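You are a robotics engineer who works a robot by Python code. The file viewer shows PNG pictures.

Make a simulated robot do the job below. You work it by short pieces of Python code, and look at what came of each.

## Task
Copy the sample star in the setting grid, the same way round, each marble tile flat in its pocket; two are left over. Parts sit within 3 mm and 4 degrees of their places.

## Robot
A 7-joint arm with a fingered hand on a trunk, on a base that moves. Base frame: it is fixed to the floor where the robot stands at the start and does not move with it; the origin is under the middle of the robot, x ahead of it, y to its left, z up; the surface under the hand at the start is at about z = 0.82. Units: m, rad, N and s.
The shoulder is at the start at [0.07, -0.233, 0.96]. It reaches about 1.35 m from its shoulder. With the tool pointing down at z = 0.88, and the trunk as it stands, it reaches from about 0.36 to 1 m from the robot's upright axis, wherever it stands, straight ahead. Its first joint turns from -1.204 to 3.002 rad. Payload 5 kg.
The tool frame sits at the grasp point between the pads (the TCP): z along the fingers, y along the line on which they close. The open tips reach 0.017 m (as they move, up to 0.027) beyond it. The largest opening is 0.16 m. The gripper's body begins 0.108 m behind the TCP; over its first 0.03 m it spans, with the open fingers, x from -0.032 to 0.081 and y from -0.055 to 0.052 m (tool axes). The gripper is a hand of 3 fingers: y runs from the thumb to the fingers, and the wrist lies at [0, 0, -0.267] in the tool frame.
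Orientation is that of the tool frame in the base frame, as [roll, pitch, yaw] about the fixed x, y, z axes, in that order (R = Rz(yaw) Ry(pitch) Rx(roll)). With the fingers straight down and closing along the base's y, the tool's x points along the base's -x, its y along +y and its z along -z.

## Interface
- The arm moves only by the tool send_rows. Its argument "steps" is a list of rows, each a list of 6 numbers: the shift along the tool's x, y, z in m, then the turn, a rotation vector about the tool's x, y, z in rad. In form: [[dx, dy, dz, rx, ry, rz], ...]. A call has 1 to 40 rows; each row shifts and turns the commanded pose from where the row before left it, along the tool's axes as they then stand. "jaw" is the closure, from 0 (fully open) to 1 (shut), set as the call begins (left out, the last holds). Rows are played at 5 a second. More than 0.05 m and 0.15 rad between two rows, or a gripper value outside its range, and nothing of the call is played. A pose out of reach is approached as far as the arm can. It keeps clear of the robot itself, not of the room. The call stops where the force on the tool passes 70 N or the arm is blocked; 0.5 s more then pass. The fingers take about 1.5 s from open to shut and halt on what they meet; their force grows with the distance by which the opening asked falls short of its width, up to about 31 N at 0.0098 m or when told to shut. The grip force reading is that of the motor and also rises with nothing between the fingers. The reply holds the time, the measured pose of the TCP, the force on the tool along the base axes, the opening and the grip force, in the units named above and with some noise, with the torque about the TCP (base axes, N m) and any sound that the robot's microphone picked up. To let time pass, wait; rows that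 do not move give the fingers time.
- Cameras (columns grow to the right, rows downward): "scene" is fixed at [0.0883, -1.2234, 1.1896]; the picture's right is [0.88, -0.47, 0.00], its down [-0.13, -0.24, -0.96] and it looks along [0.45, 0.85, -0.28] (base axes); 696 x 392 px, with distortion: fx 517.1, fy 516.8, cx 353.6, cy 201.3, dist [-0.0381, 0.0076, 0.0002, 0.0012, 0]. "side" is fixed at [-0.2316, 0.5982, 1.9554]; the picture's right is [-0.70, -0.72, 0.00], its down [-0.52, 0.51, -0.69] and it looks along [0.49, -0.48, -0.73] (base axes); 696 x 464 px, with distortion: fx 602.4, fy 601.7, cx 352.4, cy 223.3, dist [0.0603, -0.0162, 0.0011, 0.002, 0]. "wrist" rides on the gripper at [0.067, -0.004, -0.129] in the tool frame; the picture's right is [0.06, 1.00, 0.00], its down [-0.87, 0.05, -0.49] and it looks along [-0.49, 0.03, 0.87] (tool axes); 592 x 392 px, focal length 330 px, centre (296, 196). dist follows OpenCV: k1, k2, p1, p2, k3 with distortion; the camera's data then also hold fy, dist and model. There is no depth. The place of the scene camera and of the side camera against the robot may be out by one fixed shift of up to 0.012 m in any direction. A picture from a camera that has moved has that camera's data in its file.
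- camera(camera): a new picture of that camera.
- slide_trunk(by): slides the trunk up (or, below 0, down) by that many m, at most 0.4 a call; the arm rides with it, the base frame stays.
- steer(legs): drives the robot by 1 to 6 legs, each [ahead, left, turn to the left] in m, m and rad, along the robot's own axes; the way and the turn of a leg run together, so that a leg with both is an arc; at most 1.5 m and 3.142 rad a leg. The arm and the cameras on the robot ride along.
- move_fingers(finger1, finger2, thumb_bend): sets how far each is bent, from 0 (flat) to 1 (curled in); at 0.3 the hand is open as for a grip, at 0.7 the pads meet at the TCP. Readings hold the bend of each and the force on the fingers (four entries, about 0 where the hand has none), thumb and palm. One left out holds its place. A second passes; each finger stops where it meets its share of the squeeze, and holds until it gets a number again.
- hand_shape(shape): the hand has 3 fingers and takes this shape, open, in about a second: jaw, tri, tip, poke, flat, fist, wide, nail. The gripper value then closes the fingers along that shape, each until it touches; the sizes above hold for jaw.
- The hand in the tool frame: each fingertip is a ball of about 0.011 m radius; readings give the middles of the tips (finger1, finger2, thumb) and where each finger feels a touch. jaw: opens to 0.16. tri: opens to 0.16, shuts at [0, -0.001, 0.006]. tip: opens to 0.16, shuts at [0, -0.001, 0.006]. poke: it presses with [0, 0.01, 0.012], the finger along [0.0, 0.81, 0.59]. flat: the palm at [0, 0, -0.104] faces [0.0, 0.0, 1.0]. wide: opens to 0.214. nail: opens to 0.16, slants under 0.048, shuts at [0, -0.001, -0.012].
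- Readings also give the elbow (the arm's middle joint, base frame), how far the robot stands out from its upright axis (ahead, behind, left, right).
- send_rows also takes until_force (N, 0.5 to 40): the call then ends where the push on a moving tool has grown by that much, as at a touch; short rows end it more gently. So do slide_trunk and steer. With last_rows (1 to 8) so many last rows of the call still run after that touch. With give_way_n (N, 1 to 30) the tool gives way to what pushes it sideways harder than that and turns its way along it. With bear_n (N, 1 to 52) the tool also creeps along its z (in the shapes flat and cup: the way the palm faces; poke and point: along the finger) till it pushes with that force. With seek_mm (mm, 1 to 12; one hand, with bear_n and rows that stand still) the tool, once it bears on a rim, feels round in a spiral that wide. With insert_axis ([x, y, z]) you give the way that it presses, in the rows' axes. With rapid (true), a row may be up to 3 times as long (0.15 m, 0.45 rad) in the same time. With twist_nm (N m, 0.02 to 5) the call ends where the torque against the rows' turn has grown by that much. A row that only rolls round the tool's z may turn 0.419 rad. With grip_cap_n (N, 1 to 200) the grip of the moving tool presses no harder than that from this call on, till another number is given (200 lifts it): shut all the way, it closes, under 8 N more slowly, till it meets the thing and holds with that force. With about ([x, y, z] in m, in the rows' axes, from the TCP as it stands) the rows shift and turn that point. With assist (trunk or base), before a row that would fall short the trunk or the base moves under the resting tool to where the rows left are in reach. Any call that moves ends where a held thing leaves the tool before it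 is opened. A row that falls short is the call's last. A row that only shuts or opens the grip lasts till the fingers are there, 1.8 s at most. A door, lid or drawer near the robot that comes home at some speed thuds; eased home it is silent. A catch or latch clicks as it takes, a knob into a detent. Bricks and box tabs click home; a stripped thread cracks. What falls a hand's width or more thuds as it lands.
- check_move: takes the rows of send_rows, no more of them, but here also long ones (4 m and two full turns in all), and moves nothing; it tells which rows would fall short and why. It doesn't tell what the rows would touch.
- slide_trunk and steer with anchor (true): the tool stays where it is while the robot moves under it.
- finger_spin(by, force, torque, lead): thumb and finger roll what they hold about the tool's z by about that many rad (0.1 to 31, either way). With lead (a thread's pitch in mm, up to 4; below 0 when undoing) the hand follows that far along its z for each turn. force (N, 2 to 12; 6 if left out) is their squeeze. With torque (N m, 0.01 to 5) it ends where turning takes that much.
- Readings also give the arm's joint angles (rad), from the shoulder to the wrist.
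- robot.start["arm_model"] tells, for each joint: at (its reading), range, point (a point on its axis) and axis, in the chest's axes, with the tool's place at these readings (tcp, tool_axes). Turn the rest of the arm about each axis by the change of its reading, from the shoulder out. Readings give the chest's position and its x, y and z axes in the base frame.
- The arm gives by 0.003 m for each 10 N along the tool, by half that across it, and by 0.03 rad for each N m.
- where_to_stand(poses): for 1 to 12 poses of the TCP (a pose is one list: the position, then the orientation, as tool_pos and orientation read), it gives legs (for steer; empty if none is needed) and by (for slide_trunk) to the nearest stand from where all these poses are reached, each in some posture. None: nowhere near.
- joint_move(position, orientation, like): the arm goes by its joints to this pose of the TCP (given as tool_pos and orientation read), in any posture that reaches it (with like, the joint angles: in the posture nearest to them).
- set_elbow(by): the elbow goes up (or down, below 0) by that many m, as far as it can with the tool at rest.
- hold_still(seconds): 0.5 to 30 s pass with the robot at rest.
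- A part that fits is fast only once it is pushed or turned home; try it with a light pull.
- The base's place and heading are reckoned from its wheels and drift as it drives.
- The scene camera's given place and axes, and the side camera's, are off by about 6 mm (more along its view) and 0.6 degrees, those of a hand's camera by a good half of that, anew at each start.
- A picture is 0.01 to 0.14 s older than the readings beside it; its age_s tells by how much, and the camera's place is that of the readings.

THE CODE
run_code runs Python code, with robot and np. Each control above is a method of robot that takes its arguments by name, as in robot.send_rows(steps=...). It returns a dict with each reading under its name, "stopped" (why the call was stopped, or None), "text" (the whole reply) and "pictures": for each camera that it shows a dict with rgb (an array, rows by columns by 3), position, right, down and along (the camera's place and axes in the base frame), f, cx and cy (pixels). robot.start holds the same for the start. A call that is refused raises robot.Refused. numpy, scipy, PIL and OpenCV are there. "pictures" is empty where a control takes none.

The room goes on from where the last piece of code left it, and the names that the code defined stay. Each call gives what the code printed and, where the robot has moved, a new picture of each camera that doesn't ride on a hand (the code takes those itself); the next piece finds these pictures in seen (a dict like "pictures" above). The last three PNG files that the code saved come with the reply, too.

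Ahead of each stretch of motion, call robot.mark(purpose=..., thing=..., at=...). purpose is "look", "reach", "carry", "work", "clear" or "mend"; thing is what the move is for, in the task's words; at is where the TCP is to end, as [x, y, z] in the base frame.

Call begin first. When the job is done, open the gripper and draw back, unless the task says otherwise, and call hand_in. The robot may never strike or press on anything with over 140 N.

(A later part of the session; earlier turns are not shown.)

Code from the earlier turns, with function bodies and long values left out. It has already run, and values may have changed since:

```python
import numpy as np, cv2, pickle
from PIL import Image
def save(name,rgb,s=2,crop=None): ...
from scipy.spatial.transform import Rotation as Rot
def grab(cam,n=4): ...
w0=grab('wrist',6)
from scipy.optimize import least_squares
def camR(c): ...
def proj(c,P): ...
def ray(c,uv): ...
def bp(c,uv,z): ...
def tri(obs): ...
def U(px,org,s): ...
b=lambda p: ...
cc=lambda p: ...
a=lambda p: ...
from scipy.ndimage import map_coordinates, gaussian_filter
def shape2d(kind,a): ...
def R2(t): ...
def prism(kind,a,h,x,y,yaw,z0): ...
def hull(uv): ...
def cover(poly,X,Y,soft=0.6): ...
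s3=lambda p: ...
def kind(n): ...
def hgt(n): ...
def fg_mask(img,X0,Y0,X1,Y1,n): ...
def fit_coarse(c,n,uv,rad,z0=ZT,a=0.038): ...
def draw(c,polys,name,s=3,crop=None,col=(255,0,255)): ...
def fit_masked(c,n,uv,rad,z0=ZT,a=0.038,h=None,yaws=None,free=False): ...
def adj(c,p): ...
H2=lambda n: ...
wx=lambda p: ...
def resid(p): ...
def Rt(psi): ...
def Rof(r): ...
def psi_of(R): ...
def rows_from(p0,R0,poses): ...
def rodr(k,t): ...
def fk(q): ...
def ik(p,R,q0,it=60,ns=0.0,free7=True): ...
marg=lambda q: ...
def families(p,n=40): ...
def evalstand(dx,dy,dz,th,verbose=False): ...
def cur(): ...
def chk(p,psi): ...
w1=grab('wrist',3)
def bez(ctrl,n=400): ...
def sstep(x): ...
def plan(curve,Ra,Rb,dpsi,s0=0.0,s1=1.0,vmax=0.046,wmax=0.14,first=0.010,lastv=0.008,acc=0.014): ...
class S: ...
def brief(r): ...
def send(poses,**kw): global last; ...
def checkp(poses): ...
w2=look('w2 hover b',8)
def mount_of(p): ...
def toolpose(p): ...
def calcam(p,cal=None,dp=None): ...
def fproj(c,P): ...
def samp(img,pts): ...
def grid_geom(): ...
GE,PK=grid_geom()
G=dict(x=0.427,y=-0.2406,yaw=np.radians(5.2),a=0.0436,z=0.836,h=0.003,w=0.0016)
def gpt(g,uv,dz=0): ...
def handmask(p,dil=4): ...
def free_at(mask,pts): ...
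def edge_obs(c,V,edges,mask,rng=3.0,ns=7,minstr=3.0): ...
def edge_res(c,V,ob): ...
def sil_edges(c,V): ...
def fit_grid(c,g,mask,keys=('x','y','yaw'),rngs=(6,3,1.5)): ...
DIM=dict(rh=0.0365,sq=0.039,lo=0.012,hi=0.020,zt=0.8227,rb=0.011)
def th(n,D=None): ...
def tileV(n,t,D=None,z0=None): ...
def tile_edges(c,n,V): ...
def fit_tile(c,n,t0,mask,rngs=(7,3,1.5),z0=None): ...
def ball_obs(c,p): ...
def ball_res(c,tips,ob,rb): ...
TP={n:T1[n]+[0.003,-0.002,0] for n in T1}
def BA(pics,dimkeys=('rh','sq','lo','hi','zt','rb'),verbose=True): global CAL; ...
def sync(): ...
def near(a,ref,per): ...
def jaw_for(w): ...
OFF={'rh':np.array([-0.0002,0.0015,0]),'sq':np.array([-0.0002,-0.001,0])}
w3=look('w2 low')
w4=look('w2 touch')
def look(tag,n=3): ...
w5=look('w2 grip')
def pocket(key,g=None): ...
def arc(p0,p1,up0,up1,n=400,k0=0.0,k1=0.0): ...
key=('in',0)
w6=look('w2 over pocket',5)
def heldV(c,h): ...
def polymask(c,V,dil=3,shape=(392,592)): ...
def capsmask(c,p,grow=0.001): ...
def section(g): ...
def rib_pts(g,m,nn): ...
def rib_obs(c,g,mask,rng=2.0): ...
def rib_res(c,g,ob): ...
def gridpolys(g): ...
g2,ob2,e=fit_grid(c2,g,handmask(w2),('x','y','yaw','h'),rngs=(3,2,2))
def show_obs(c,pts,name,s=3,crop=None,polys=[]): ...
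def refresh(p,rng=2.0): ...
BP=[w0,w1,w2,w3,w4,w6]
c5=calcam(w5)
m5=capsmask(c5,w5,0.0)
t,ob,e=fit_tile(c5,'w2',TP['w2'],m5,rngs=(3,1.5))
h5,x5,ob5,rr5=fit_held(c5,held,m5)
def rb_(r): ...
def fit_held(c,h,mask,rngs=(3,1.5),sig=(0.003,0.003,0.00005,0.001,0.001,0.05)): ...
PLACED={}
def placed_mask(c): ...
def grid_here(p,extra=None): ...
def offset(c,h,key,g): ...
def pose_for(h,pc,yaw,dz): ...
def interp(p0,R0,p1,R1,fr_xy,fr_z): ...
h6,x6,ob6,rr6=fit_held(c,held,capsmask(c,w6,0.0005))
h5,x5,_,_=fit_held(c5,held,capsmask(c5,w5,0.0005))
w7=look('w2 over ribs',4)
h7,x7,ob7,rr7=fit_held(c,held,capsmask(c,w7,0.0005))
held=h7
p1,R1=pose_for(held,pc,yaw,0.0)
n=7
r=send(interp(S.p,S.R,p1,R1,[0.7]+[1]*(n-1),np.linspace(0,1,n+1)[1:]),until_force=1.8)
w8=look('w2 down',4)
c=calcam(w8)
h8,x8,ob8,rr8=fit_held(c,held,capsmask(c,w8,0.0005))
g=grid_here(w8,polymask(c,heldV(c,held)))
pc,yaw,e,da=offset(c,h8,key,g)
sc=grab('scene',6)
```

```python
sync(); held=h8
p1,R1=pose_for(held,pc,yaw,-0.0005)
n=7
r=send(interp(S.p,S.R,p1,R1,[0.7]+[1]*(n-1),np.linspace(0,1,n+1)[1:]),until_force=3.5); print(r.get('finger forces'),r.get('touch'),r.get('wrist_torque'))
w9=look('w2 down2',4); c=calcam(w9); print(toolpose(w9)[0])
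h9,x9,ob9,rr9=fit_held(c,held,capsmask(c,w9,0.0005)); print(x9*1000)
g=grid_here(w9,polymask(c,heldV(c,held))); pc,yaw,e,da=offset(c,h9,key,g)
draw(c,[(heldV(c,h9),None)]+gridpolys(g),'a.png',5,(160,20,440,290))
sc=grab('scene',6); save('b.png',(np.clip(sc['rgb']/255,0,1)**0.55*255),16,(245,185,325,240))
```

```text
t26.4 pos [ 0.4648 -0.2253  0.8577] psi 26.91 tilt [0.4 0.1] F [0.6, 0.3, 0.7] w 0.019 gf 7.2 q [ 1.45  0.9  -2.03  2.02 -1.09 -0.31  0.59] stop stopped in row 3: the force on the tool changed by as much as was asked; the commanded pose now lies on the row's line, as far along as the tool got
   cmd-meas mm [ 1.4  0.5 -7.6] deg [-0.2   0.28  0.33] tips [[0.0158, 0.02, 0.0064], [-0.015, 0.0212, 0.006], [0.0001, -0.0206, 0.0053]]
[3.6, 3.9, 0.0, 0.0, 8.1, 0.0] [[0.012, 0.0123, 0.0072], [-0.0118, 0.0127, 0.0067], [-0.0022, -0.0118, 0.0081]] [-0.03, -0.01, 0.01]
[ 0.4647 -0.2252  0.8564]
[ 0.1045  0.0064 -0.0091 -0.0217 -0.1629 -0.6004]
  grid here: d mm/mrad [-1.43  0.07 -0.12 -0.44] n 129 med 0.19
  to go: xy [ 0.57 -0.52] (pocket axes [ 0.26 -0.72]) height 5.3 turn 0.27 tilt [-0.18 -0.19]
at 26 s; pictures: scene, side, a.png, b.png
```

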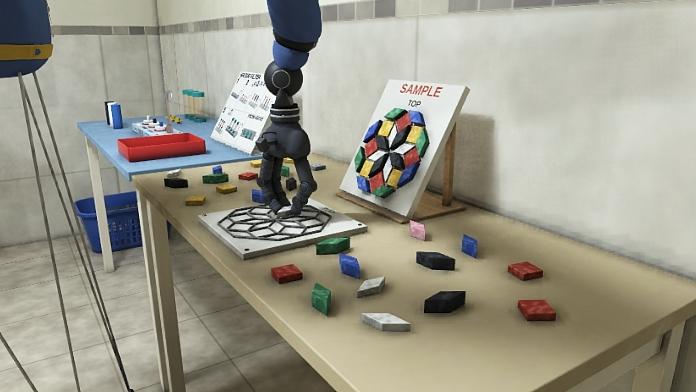

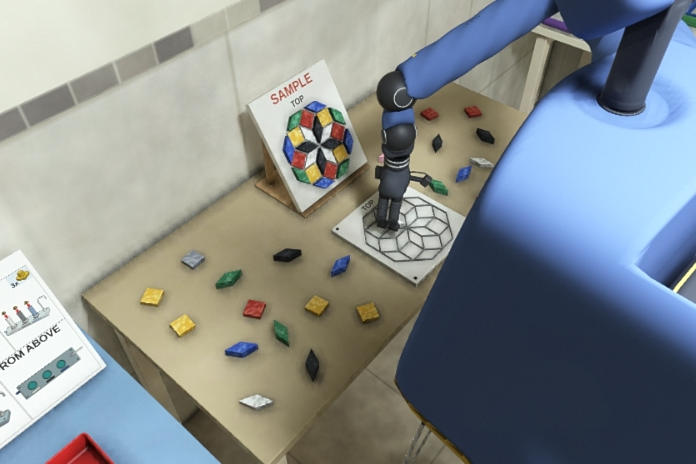

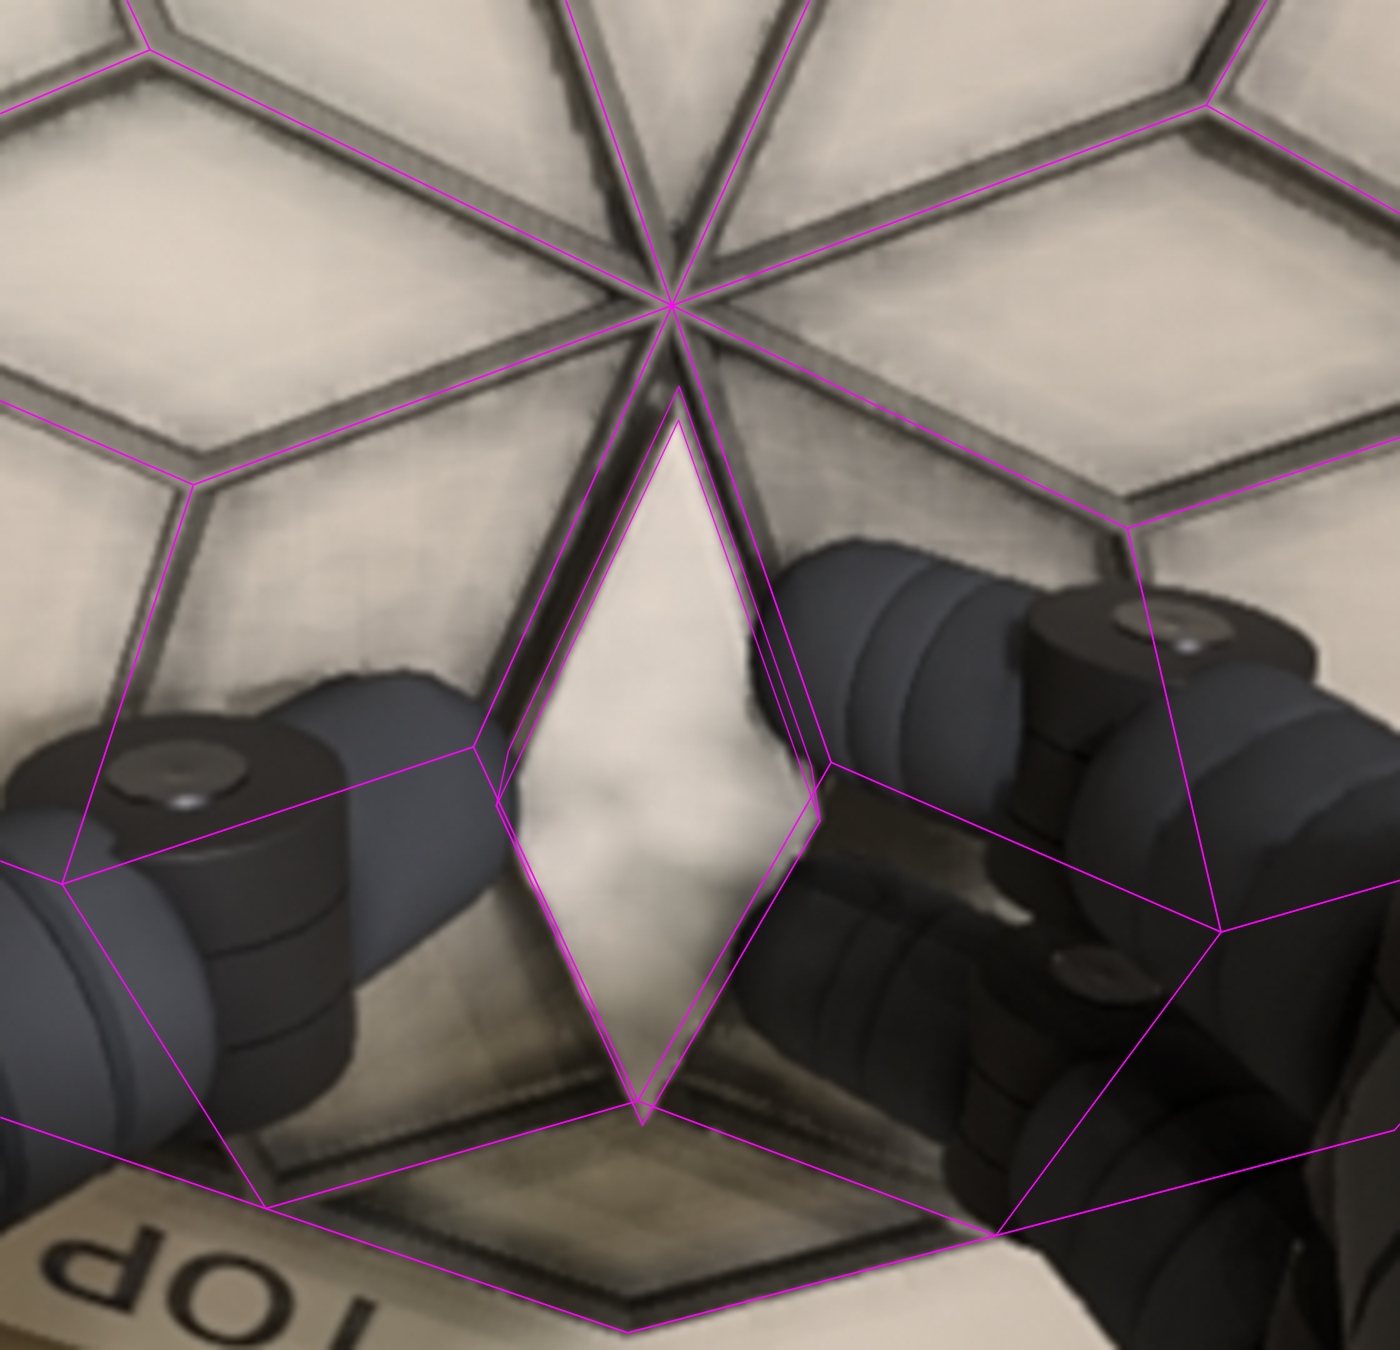

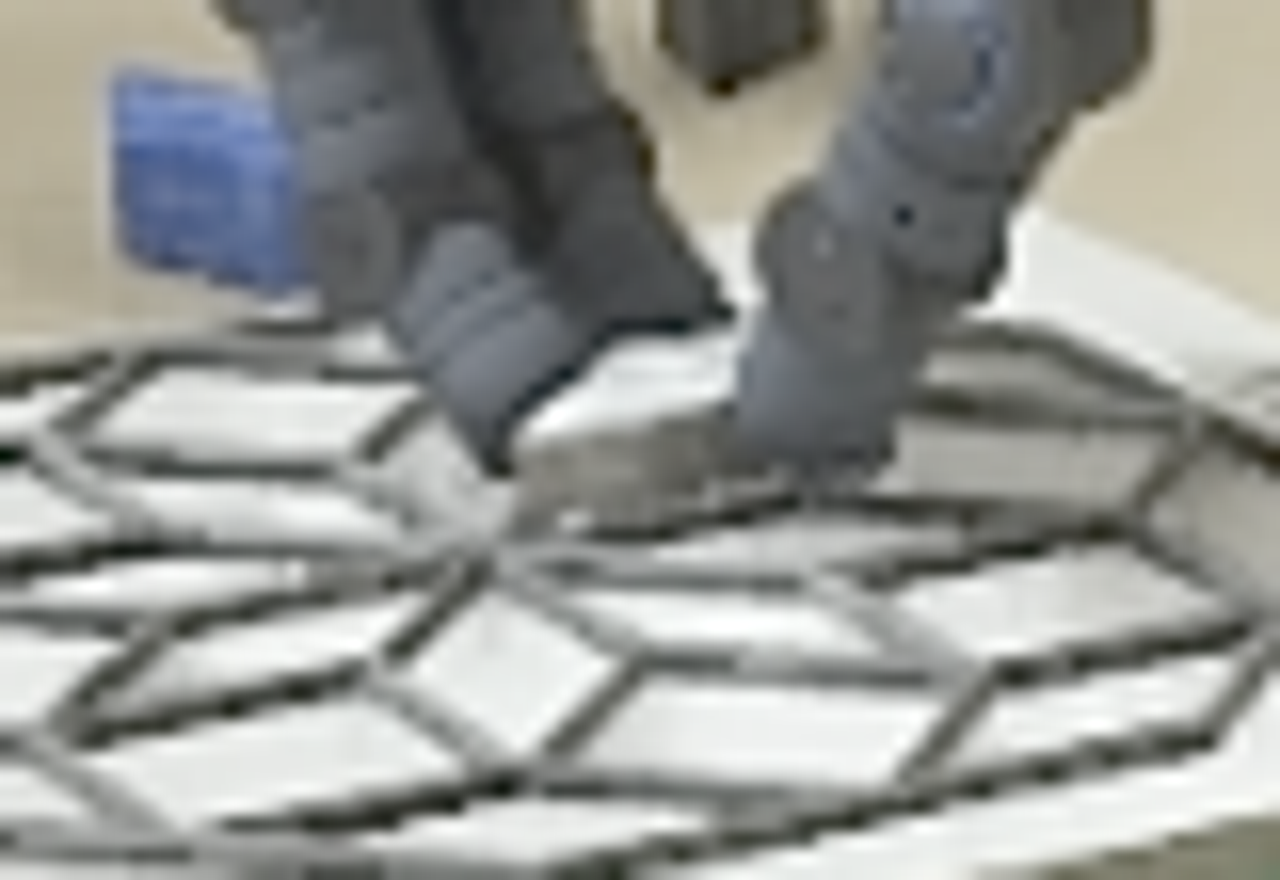

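```python
sync()
def jaw_for(w): return float(np.interp(w,[0,0.0358,0.0475,0.1597],[1,0.77,0.70,0]))
robot.mark(purpose='clear',thing='white marble tile',at=[float(v) for v in S.p])
r=send([(S.p,S.R)],jaw=jaw_for(0.029)); print(r.get('finger forces'),[l for l in r['text'].split('\n') if 'sound' in l])
w10=look('w2 released',4); c=calcam(w10); print(toolpose(w10)[0])
pc,pa=pocket(key); V=tileV('w2',[pc[0],pc[1],pa],z0=G['z'])
g=grid_here(w10,polymask(c,V,5)); pc,pa=pocket(key,g)
t,ob,e=fit_tile(c,'w2',[pc[0],pc[1],pa],capsmask(c,w10,0.0005),rngs=(4,2,1.5),z0=g['z']); print((R2(-pa)@(t[:2]-pc[:2]))*1000,np.degrees(t[2]-pa),len(ob),e)
draw(c,[(tileV('w2',[pc[0],pc[1],pa],z0=g['z']),None)],'a.png',5,(160,20,440,290))
sc=grab('scene',6); save('b.png',(np.clip(sc['rgb']/255,0,1)**0.55*255),16,(245,185,325,240))
```

```text
t27.8 pos [ 0.4647 -0.2254  0.8575] psi 26.96 tilt [0.27 0.24] F [0.3, -0.4, -0.6] w 0.0294 gf 0.1 q [ 1.45  0.9  -2.03  2.02 -1.09 -0.31  0.59] stop None
   cmd-meas mm [ 0.   0.2 -1.1] deg [-0.16 -0.03  0.01] tips [[0.0151, 0.0248, 0.0067], [-0.0149, 0.0249, 0.0074], [-0.0006, -0.0271, 0.0051]]
[0.0, 0.0, 0.1, 0.0, 0.1, 0.1] []
[ 0.4645 -0.2252  0.8562]
  grid here: d mm/mrad [-1.47  0.17 -0.21 -0.4 ] n 127 med 0.16
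[-1.7846  0.3256] 0.04237451689919078 21 0.17937328231341634
at 28 s; pictures: scene, side, a.png, b.png
```

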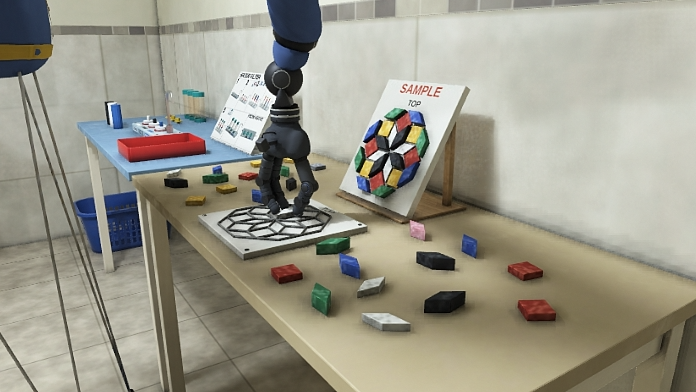

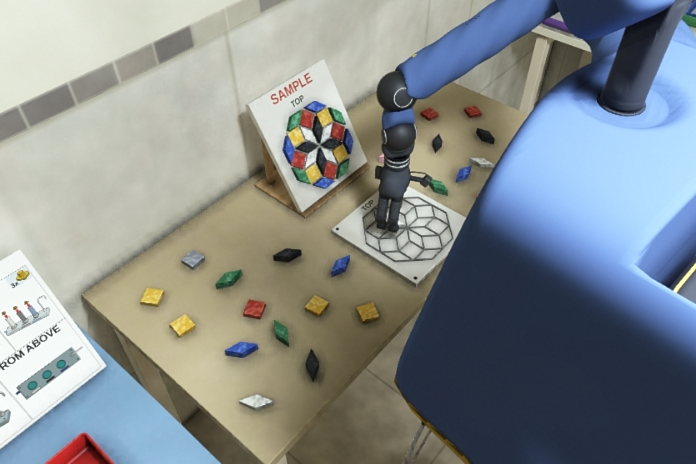

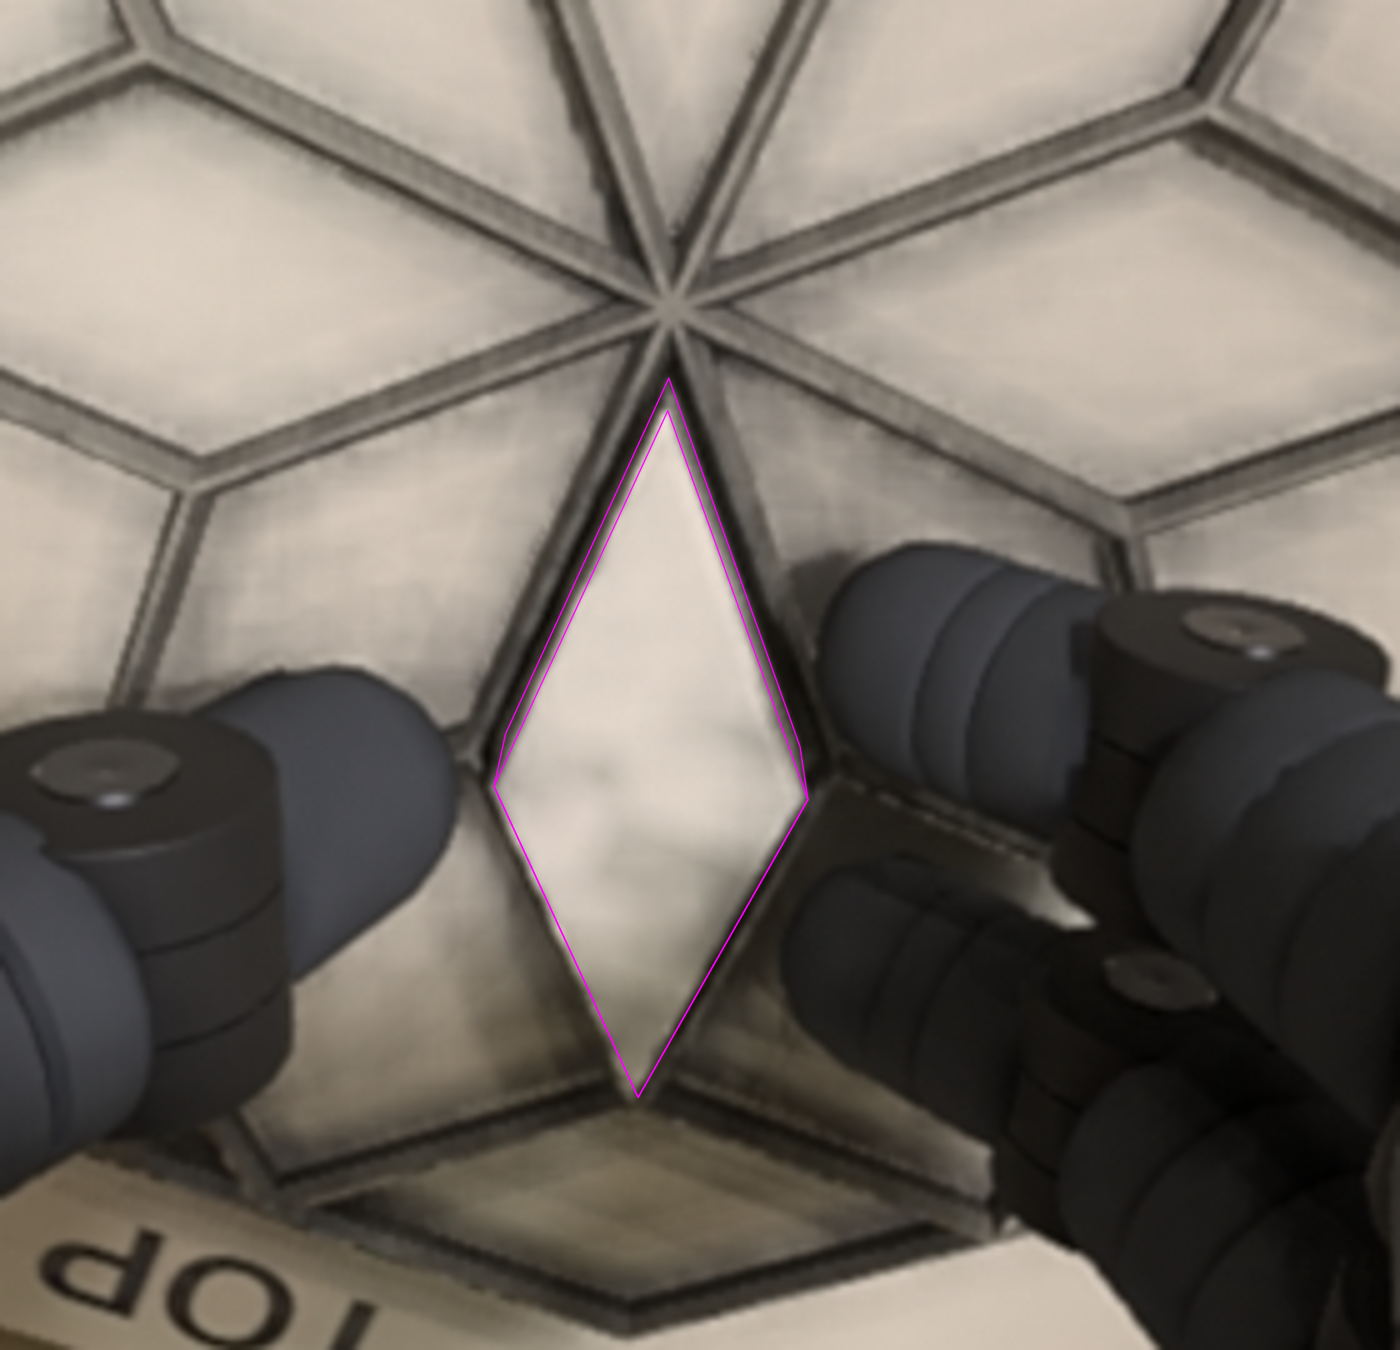

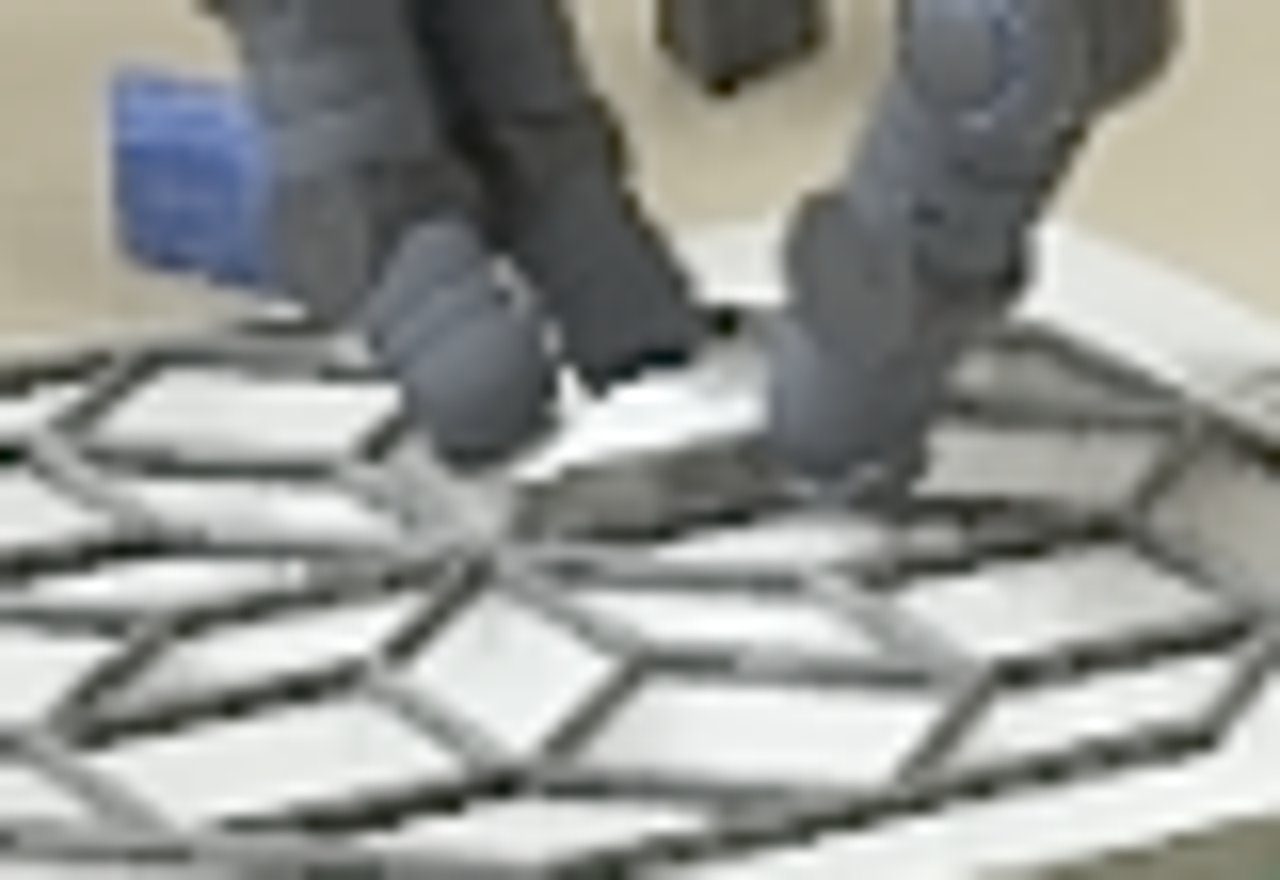

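```python
PLACED[key]='w2'
def finger_balls(width,psi,tcp):
    out=[]
    for x,sg,z in[(0.015,1,0.0065),(-0.015,1,0.0065),(0,-1,0.005)]:
        tip=np.array([x,sg*(width/2+0.011)-0.001,z])
        ch=[(tip,0.0112),(tip+[0,sg*0.015,-0.018],0.0145),(tip+[0,sg*0.034,-0.055],0.017)] if sg<0 else [(tip,0.0105),(tip+[0,0.019,-0.018],0.014),(tip+[0,0.036,-0.06],0.016)]
        for (A,ra),(B,rb) in zip(ch,ch[1:]):
            for s in np.linspace(0,1,5): out.append(np.r_[tcp+Rt(psi)@(A+s*(B-A)),ra+s*(rb-ra)])
    return np.array(out)
def dist_prism(B,poly,ztop):
    d=np.array([-cv2.pointPolygonTest((poly*1000).astype(np.float32),(float(b_[0]*1000),float(b_[1]*1000)),True)/1000 for b_ in B])
    return (np.hypot(np.maximum(d,0),np.maximum(B[:,2]-ztop,0))-B[:,3]).min()
board=gpt(G,np.array([[0.138,0.128],[-0.128,0.128],[-0.128,-0.128],[0.138,-0.128]])/G['a'])[:,:2]
PICKW={'rh':0.036,'sq':0.052}
def gripz(n): return 0.8392 if th(n)<0.015 else 0.8482
def pick_clear(n,psi,others):
    B=finger_balls(PICKW[kind(n)],psi,np.r_[TP[n][:2],gripz(n)])
    ds=[(dist_prism(B,tileV(o,TP[o])[:4,:2],DIM['zt']+th(o)),o) for o in others if o!=n and np.linalg.norm(TP[o][:2]-TP[n][:2])<0.16]+[(dist_prism(B,board,G['z']),'board')]
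    return min(ds)
TP['w4'][2]=np.radians(137)
left=[n for n in TP if n!='w2']
def q7at(p):
    ch=np.array([-0.113,0.071,1.478]); return ik(np.r_[p[:2],0.85]-ch,Rt(0),[1.46,0.9,-2.04,2.02,-1.09,-0.3,1.06],it=40,ns=0.05)[0][6]
OPT={}
for n in left:
    if n in('pink','grey'): continue
    per=np.pi if kind(n)=='rh' else np.pi/2; q7=q7at(TP[n])
    o=[TP[n][2]%per+k*per for k in range(-4,5)]
    o=[(p,pick_clear(n,p,left)) for p in o if abs(q7-p)<2.6 and -1.45<p<2.8]
    OPT[n]=[p for p,cl in o if cl[0]>0.006]
    print(n,round(q7,2),[(round(np.degrees(p)),round(cl[0]*1000),cl[1]) for p,cl in o])
gy=G['yaw']; POPT={}
for k_,(u,an,kd,col) in PK.items():
    if kd=='rh': POPT[k_]=[p for p in [(an+gy)%np.pi+j*np.pi for j in(-1,0,1)] if -1.15<p<2.85]
sqpsi={1:[95.5],2:[50.5],3:[5.5],4:[140.5,-39.5],5:[95.5],6:[50.5],7:[5.5],0:[-39.5]}
for k_,v in sqpsi.items(): POPT[('sq',k_)]=[np.radians(x-5.5)+gy for x in v]
before=[(('sq',1),('sq',2)),(('sq',4),('sq',3)),(('sq',6),('sq',5)),(('sq',7),('sq',0))]
phases=[[k_ for k_,v in PK.items() if v[3] in cols and k_ not in PLACED] for cols in('w','ry','gb','k')]
PC={k_:pocket(k_)[0][:2] for k_ in PK}
def leg(p,a,q,b): d=np.hypot(p[0]-q[0],p[1]-q[1]); return max(d/0.046+2,abs(a-b)/0.125)+1.5*abs(a-b)
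def cost(seq,ret=False):
    idx={k_:i for i,(n,k_) in enumerate(seq)}
    if any(idx[a_]>idx[b_] for a_,b_ in before): return 1e9
    st=[(0,S.psi,S.p,[])]
    for n,k_ in seq:
        for opts,pos in((OPT[n],TP[n]),(POPT[k_],PC[k_])):
            st=[min(((c0+leg(p0,a0,pos,o),o,pos,h+[o]) for c0,a0,p0,h in st),key=lambda z:z[0]) for o in opts]
    best=min(st,key=lambda z:z[0]); return best if ret else best[0]
import random; random.seed(1)
pool={c_:[n for n in OPT if n[0]==c_] for c_ in 'wrygbk'}
seq=[]
for ph in phases:
    ph=sorted(ph,key=lambda k_:0 if k_ in [a_ for a_,b_ in before] else 1)
    for k_ in ph: seq.append((pool[PK[k_][3]].pop(),k_))
phase=[i for i,ph in enumerate(phases) for _ in ph]; cc_=cost(seq); best=(cc_,list(seq)); N=20000
for it in range(N):
    i=random.randrange(len(seq)); j=random.choice([j for j in range(len(seq)) if phase[j]==phase[i]]); s2=list(seq); m=random.random()
    if m<0.4 or seq[i][0][0]!=seq[j][0][0]: s2[i],s2[j]=s2[j],s2[i]
    elif m<0.7: s2[i],s2[j]=(seq[j][0],seq[i][1]),(seq[i][0],seq[j][1])
    else: s2[i],s2[j]=(seq[i][0],seq[j][1]),(seq[j][0],seq[i][1])
    c2=cost(s2)
    if c2<cc_ or random.random()<np.exp(-(min(c2-cc_,500))/(3*(1-it/N)+0.05)):
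        seq,cc_=s2,c2
        if c2<best[0]: best=(c2,list(s2))
h=cost(best[1],True)[3]; PLAN=[(n,k_,h[2*i],h[2*i+1]) for i,(n,k_) in enumerate(best[1])]
print(best[0])
for n,k_,p,q in PLAN: print(n,k_,PK[k_][3],round(np.degrees(p)),round(np.degrees(q)))
```

```text
y1 1.15 [(-55, 43, 'y2'), (35, 46, 'y2'), (125, 33, 'y2')]
y2 1.42 [(-1, 57, 'g1'), (89, 29, 'y1')]
y3 1.64 [(13, 22, 'g2'), (103, 28, 'y4')]
y4 1.72 [(-24, 32, 'y3'), (66, 62, 'y3'), (156, 44, 'y3')]
r1 1.54 [(-59, 11, 'g2'), (31, 27, 'b2'), (121, -2, 'g2')]
g1 1.33 [(86, 32, 'r1')]
g2 1.72 [(-12, 12, 'b2')]
k1 1.3 [(61, 72, 'b1')]
k2 1.95 [(140, 46, 'g2')]
b1 1.39 [(96, 47, 'board')]
b2 1.7 [(59, 42, 'r1')]
w1 1.94 [(42, 58, 'b2')]
b3 0.33 [(70, 34, 'k3')]
r2 0.09 [(-7, 32, 'b3'), (83, 50, 'k3')]
r3 -0.02 [(-25, 42, 'r2'), (65, 32, 'k4')]
k3 0.35 [(-57, 28, 'b3'), (123, 37, 'b3')]
k4 0.15 [(-6, 54, 'w3')]
w3 0.33 [(20, -5, 'b4')]
w4 0.13 [(-43, 15, 'k4'), (137, 30, 'k4')]
b4 0.47 [(92, 31, 'r4')]
g3 0.66 [(0, 11, 'board')]
g4 0.3 [(79, 14, 'w3')]
r4 0.52 [(1, 19, 'g4'), (91, 29, 'b4')]
Traceback (most recent call last):
  File "code30", line 56, in <module>
    phase=[i for i,ph in enumerate(phases) for _ in ph]; cc_=cost(seq); best=(cc_,list(seq)); N=20000
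                                                             ~~~~^^^^^
  File "code30", line 48, in cost
    st=[min(((c0+leg(p0,a0,pos,o),o,pos,h+[o]) for c0,a0,p0,h in st),key=lambda z:z[0]) for o in opts]
        ~~~^^^^^^^^^^^^^^^^^^^^^^^^^^^^^^^^^^^^^^^^^^^^^^^^^^^^^^^^^^^^^^^^^^^^^^^^^^^^
ValueError: min() iterable argument is empty
at 28 s; pictures: none, as the robot has not moved
```

```python
OPT['w3']=[TP['w3'][2]%np.pi]
POPT[('sq',4)]=[np.radians(135)+gy]
phases=[[('out',3)]]+[[k_ for k_,v in PK.items() if v[3] in cols and k_ not in PLACED and k_!=('out',3)] for cols in('w','ry','gb','k')]
pool={c_:[n for n in OPT if n[0]==c_ and n!='b4'] for c_ in 'wrygbk'}; pool['b'].append('b4')
seq=[]
for ph in phases:
    ph=sorted(ph,key=lambda k_:0 if k_ in [a_ for a_,b_ in before] else 1)
    for k_ in ph: seq.append((pool[PK[k_][3]].pop(),k_))
phase=[i for i,ph in enumerate(phases) for _ in ph]; cc_=cost(seq); best=(cc_,list(seq)); N=20000
for it in range(N):
    i=random.randrange(len(seq)); j=random.choice([j for j in range(len(seq)) if phase[j]==phase[i]]); s2=list(seq); m=random.random()
    if m<0.4 or seq[i][0][0]!=seq[j][0][0]: s2[i],s2[j]=s2[j],s2[i]
    elif m<0.7: s2[i],s2[j]=(seq[j][0],seq[i][1]),(seq[i][0],seq[j][1])
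    else: s2[i],s2[j]=(seq[i][0],seq[j][1]),(seq[j][0],seq[i][1])
    c2=cost(s2)
    if c2<cc_ or random.random()<np.exp(-(min(c2-cc_,500))/(3*(1-it/N)+0.05)):
        seq,cc_=s2,c2
        if c2<best[0]: best=(c2,list(s2))
h=cost(best[1],True)[3]; PLAN=[(n,k_,h[2*i],h[2*i+1]) for i,(n,k_) in enumerate(best[1])]
print(best[0])
for n,k_,p,q in PLAN: print(n,k_,PK[k_][3],round(np.degrees(p)),round(np.degrees(q)))
# picture of the plan
im=np.full((900,900,3),235,np.uint8); COL=dict(w=(255,255,255),k=(30,30,30),r=(200,40,40),y=(235,190,40),g=(40,140,80),b=(50,80,200))
for k_,(u,an,kd,col) in PK.items():
    p=(shape2d(kd,0.88)@R2(an).T+u)*150; q=np.c_[450-p[:,1],450-p[:,0]].astype(np.int32); cv2.fillConvexPoly(im,q,COL[col]); cv2.putText(im,f'{k_[0]}{k_[1]}',tuple(int(v) for v in q.mean(0)-[22,0]),0,0.6,(255,0,255),2)
cv2.putText(im,'TOP',(415,50),0,1,(0,0,0),2)
sm=cv2.resize(np.rot90(w0['rgb'],2).astype(np.uint8)[30:330,150:450],(900,900),interpolation=cv2.INTER_CUBIC)
Image.fromarray(np.hstack([im,sm])).save('a.png')
```

```text
517.9520287750076
b4 ('out', 3) b 92 73
w3 ('in', 4) w 20 28
w1 ('in', 2) w 42 118
w4 ('in', 6) w 137 118
r3 ('sq', 6) r 65 51
r4 ('sq', 4) r 91 141
y3 ('sq', 1) y 103 96
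y1 ('sq', 7) y 35 6
r2 ('sq', 0) r -7 -39
y2 ('sq', 3) y -1 6
r1 ('sq', 2) r 31 51
y4 ('sq', 5) y 66 96
g4 ('out', 4) g 79 118
b3 ('out', 5) b 70 -17
g3 ('out', 6) g 0 28
b2 ('out', 1) b 59 -17
g2 ('out', 2) g -12 28
g1 ('out', 0) g 86 118
b1 ('out', 7) b 96 73
k1 ('in', 1) k 61 73
k2 ('in', 3) k 140 163
k3 ('in', 5) k 123 73
k4 ('in', 7) k -6 -17
at 28 s; pictures: a.png
```

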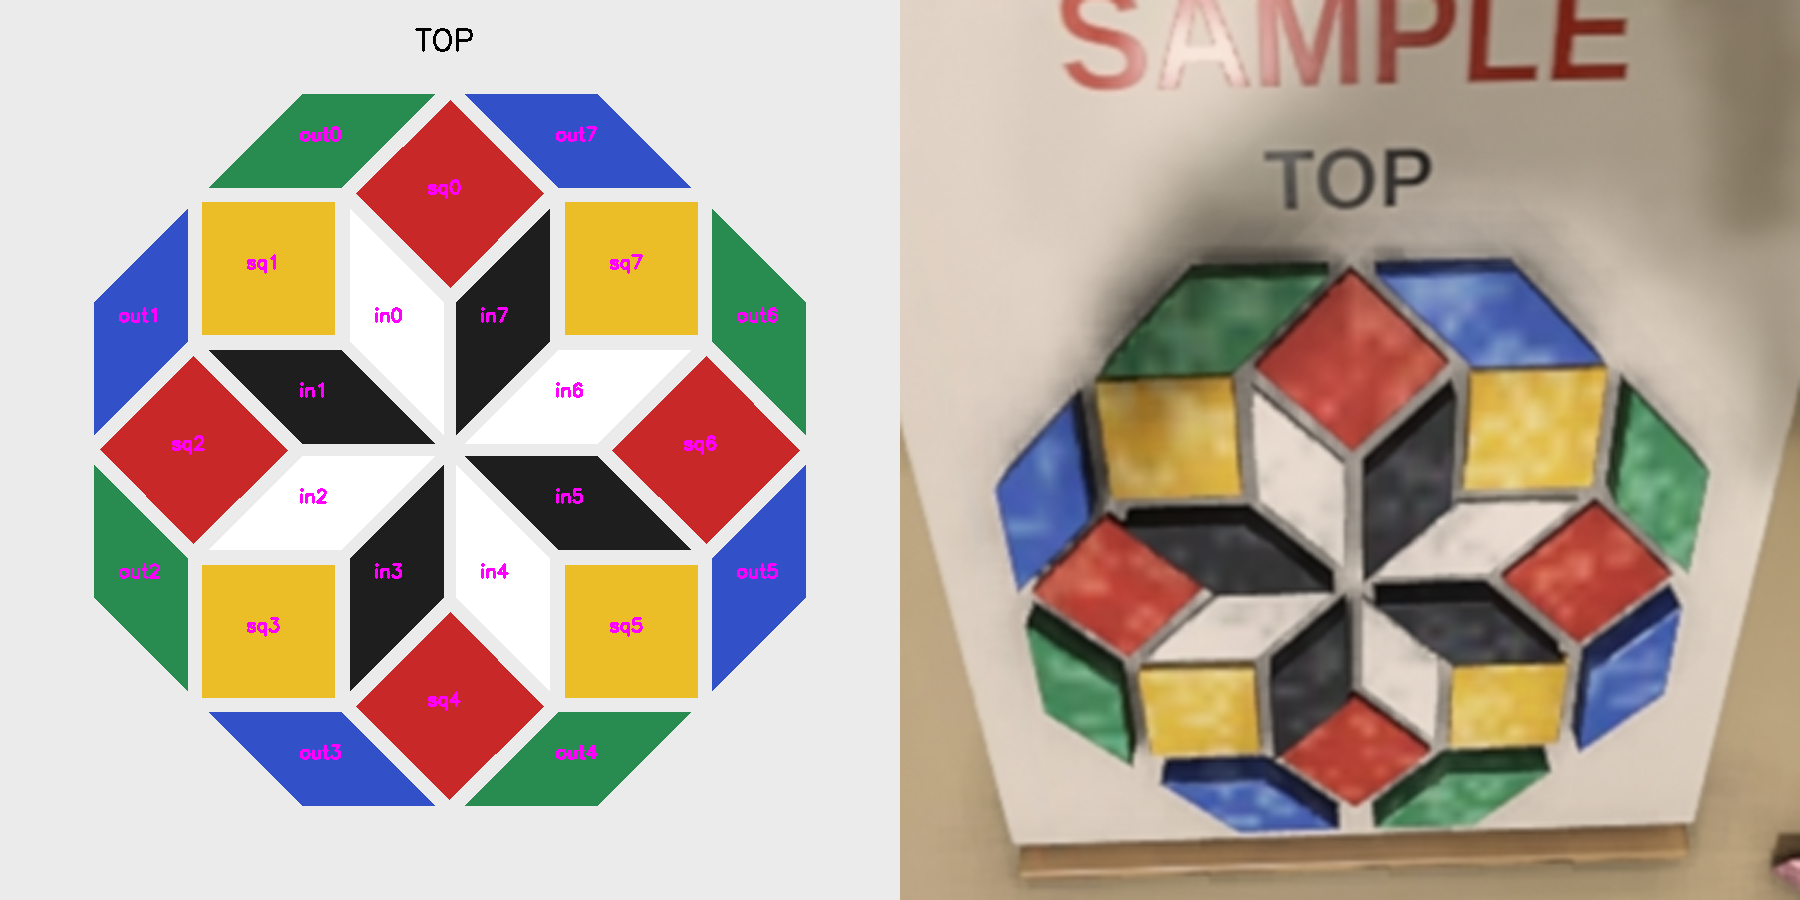

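```python
GONE={'w2'}
NAME=dict(w='white',k='black',r='red',y='yellow',g='green',b='blue')
def thing(n): return NAME[n[0]]+' marble tile'
def fl(v): return [float(round(x,4)) for x in v]
def gripz(n): return 0.8390 if th(n)<0.015 else 0.8476
def settle(p,k=0.6,g=None):
    """pull the estimate of the commanded pose toward what was measured"""
    t,R=toolpose(p); m=0.5*(t+np.array(p['r']['tool_pos'])-[0,0,0.0005])
    S.p=S.p+k*(m-S.p); S.R=Rot.from_rotvec(k*Rot.from_matrix(R@S.R.T).as_rotvec()).as_matrix()@S.R
def coarse(c,n,t0,mask,dxy=0.009,dyaw=14,z0=None):
    img=np.sqrt(c['rgb']*255.0).astype(np.float32); 
    if n[0] in 'rygb':
        s_=c['rgb']+12; img=np.dstack([img*0.4,s_/s_.sum(2,keepdims=True)*450]).astype(np.float32)
    gx=np.dstack([gaussian_filter(img[...,k],1.0,order=(0,1)) for k in range(img.shape[2])]);gy_=np.dstack([gaussian_filter(img[...,k],1.0,order=(1,0)) for k in range(img.shape[2])])
    best=(-1,None); ts=np.linspace(0.08,0.92,9)[:,None]
    for dy_ in np.radians(np.arange(-dyaw,dyaw+1,2)):
        t=t0+[0,0,dy_]; V=tileV(n,t,z0=z0); E=tile_edges(c,n,V); q=fproj(c,V)
        P=np.vstack([V[i]+ts*(V[j]-V[i]) for i,j in E]); Nn=np.vstack([np.tile(np.array([q[i,1]-q[j,1],q[j,0]-q[i,0]]),(9,1)) for i,j in E]); Ln=np.linalg.norm(Nn,axis=1)+1e-9; Nn=Nn/Ln[:,None]
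        d=np.arange(-dxy,dxy+1e-6,0.0007); DX,DY=np.meshgrid(d,d); O=np.c_[DX.ravel(),DY.ravel(),np.zeros(DX.size)]
        Q=fproj(c,(P[None]+O[:,None]).reshape(-1,3)).reshape(len(O),-1,2)
        xi=np.clip(Q[...,0].round().astype(int),0,591);yi=np.clip(Q[...,1].round().astype(int),0,391)
        v=np.linalg.norm(gx[yi,xi]*Nn[None,:,0:1]+gy_[yi,xi]*Nn[None,:,1:2],axis=2); ok=~mask[yi,xi]
        sc_=(np.sqrt(v)*ok*Ln).sum(1)/((ok*Ln).sum(1)+0.25*Ln.sum())
        j=int(np.argmax(sc_))
        if sc_[j]>best[0]: best=(sc_[j],t+np.r_[O[j,:2],0])
    return best[1]
def measure_tile(p,n,dxy=0.009,dyaw=14):
    c=calcam(p); mk=capsmask(c,p,0.001); p['mask']=mk
    t0=coarse(c,n,TP[n],mk,dxy,dyaw); t,ob,e=fit_tile(c,n,t0,mk,rngs=(2.5,1.5)); p.setdefault('tob',{})[n]=ob
    print(f'  {n}: moved {((t-TP[n])[:2]*1000).round(1)} mm {np.degrees(t[2]-TP[n][2]):.1f} deg; n {len(ob)} rms {e:.2f}')
    return t,ob,e
def panel(c,polys,crop=(170,30,430,290),s=3,gamma=0.7):
    d=dict(c); d['rgb']=np.clip(c['rgb']/255,0,1)**gamma*255; draw(d,polys,'_t.png',s,crop); im=np.array(Image.open('_t.png')); import os; os.remove('_t.png'); return im
PAN=[]
def flush(name='a.png',cols=2):
    global PAN
    if not PAN: return
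    while len(PAN)%cols and len(PAN)>cols: PAN.append(np.zeros_like(PAN[0]))
    Image.fromarray(np.vstack([np.hstack(PAN[i:i+cols]) for i in range(0,len(PAN),cols)])).save(name); PAN=[]
def go(poses,**kw):
    ok,txt=checkp(poses)
    if not ok: raise RuntimeError(txt)
    r=send(poses,**kw)
    for l in r['text'].split('\n'):
        if 'sound' in l or 'heard' in l: print('  !!',l)
    return r
def to_tile(n,psi):
    psi=near(TP[n][2],psi,np.pi if kind(n)=='rh' else np.pi/2)
    gp=np.r_[TP[n][:2],gripz(n)]-Rt(psi)@OFF[kind(n)]; tgt=gp+[0,0,0.028]
    poses=plan(arc(S.p,tgt,0.908,0.908,k0=0.4,k1=0.15),S.R,Rt(psi),psi-S.psi,0.07,0.93,first=0.008,lastv=0.006,acc=0.012)
    robot.mark(purpose='reach',thing=thing(n),at=fl(gp))
    r=go(poses); S.psi=psi
    assert not r['stopped'],r['stopped']
    p=look(n+' hover'); print('   cmd-cam',((S.p-toolpose(p)[0])*1000).round(1),len(poses),'rows')
    t,ob,e=measure_tile(p,n); TP[n]=t; PAN.append(panel(calcam(p),[(tileV(n,t),None)]))
    return p,len(ob),e
n,key,psi_a,psi_b=PLAN[0]
S.p=S.p+[0.0006,0,0.0003]
p,k_,e=to_tile(n,psi_a); flush(); save('b.png',p['rgb'],2)
```

```text
t30.9 pos [ 0.4657 -0.5178  0.8771] psi 91.94 tilt [0.08 0.46] F [0.1, -0.3, -0.7] w 0.03 gf 0.1 q [ 1.57  1.28 -2.12  1.81 -1.03 -0.13 -1.12] stop None
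   cmd-meas mm [ 0.6  1.1 -1.5] deg [-0.46  0.08  0.1 ] tips [[0.0148, 0.0252, 0.0058], [-0.0157, 0.026, 0.0069], [-0.0006, -0.0271, 0.0051]]
   cmd-cam [-1.   0.1 -0.2] 13 rows
  b4: moved [-1.9  5.2] mm -0.5 deg; n 33 rms 0.31
at 31 s; pictures: scene, side, a.png, b.png
```

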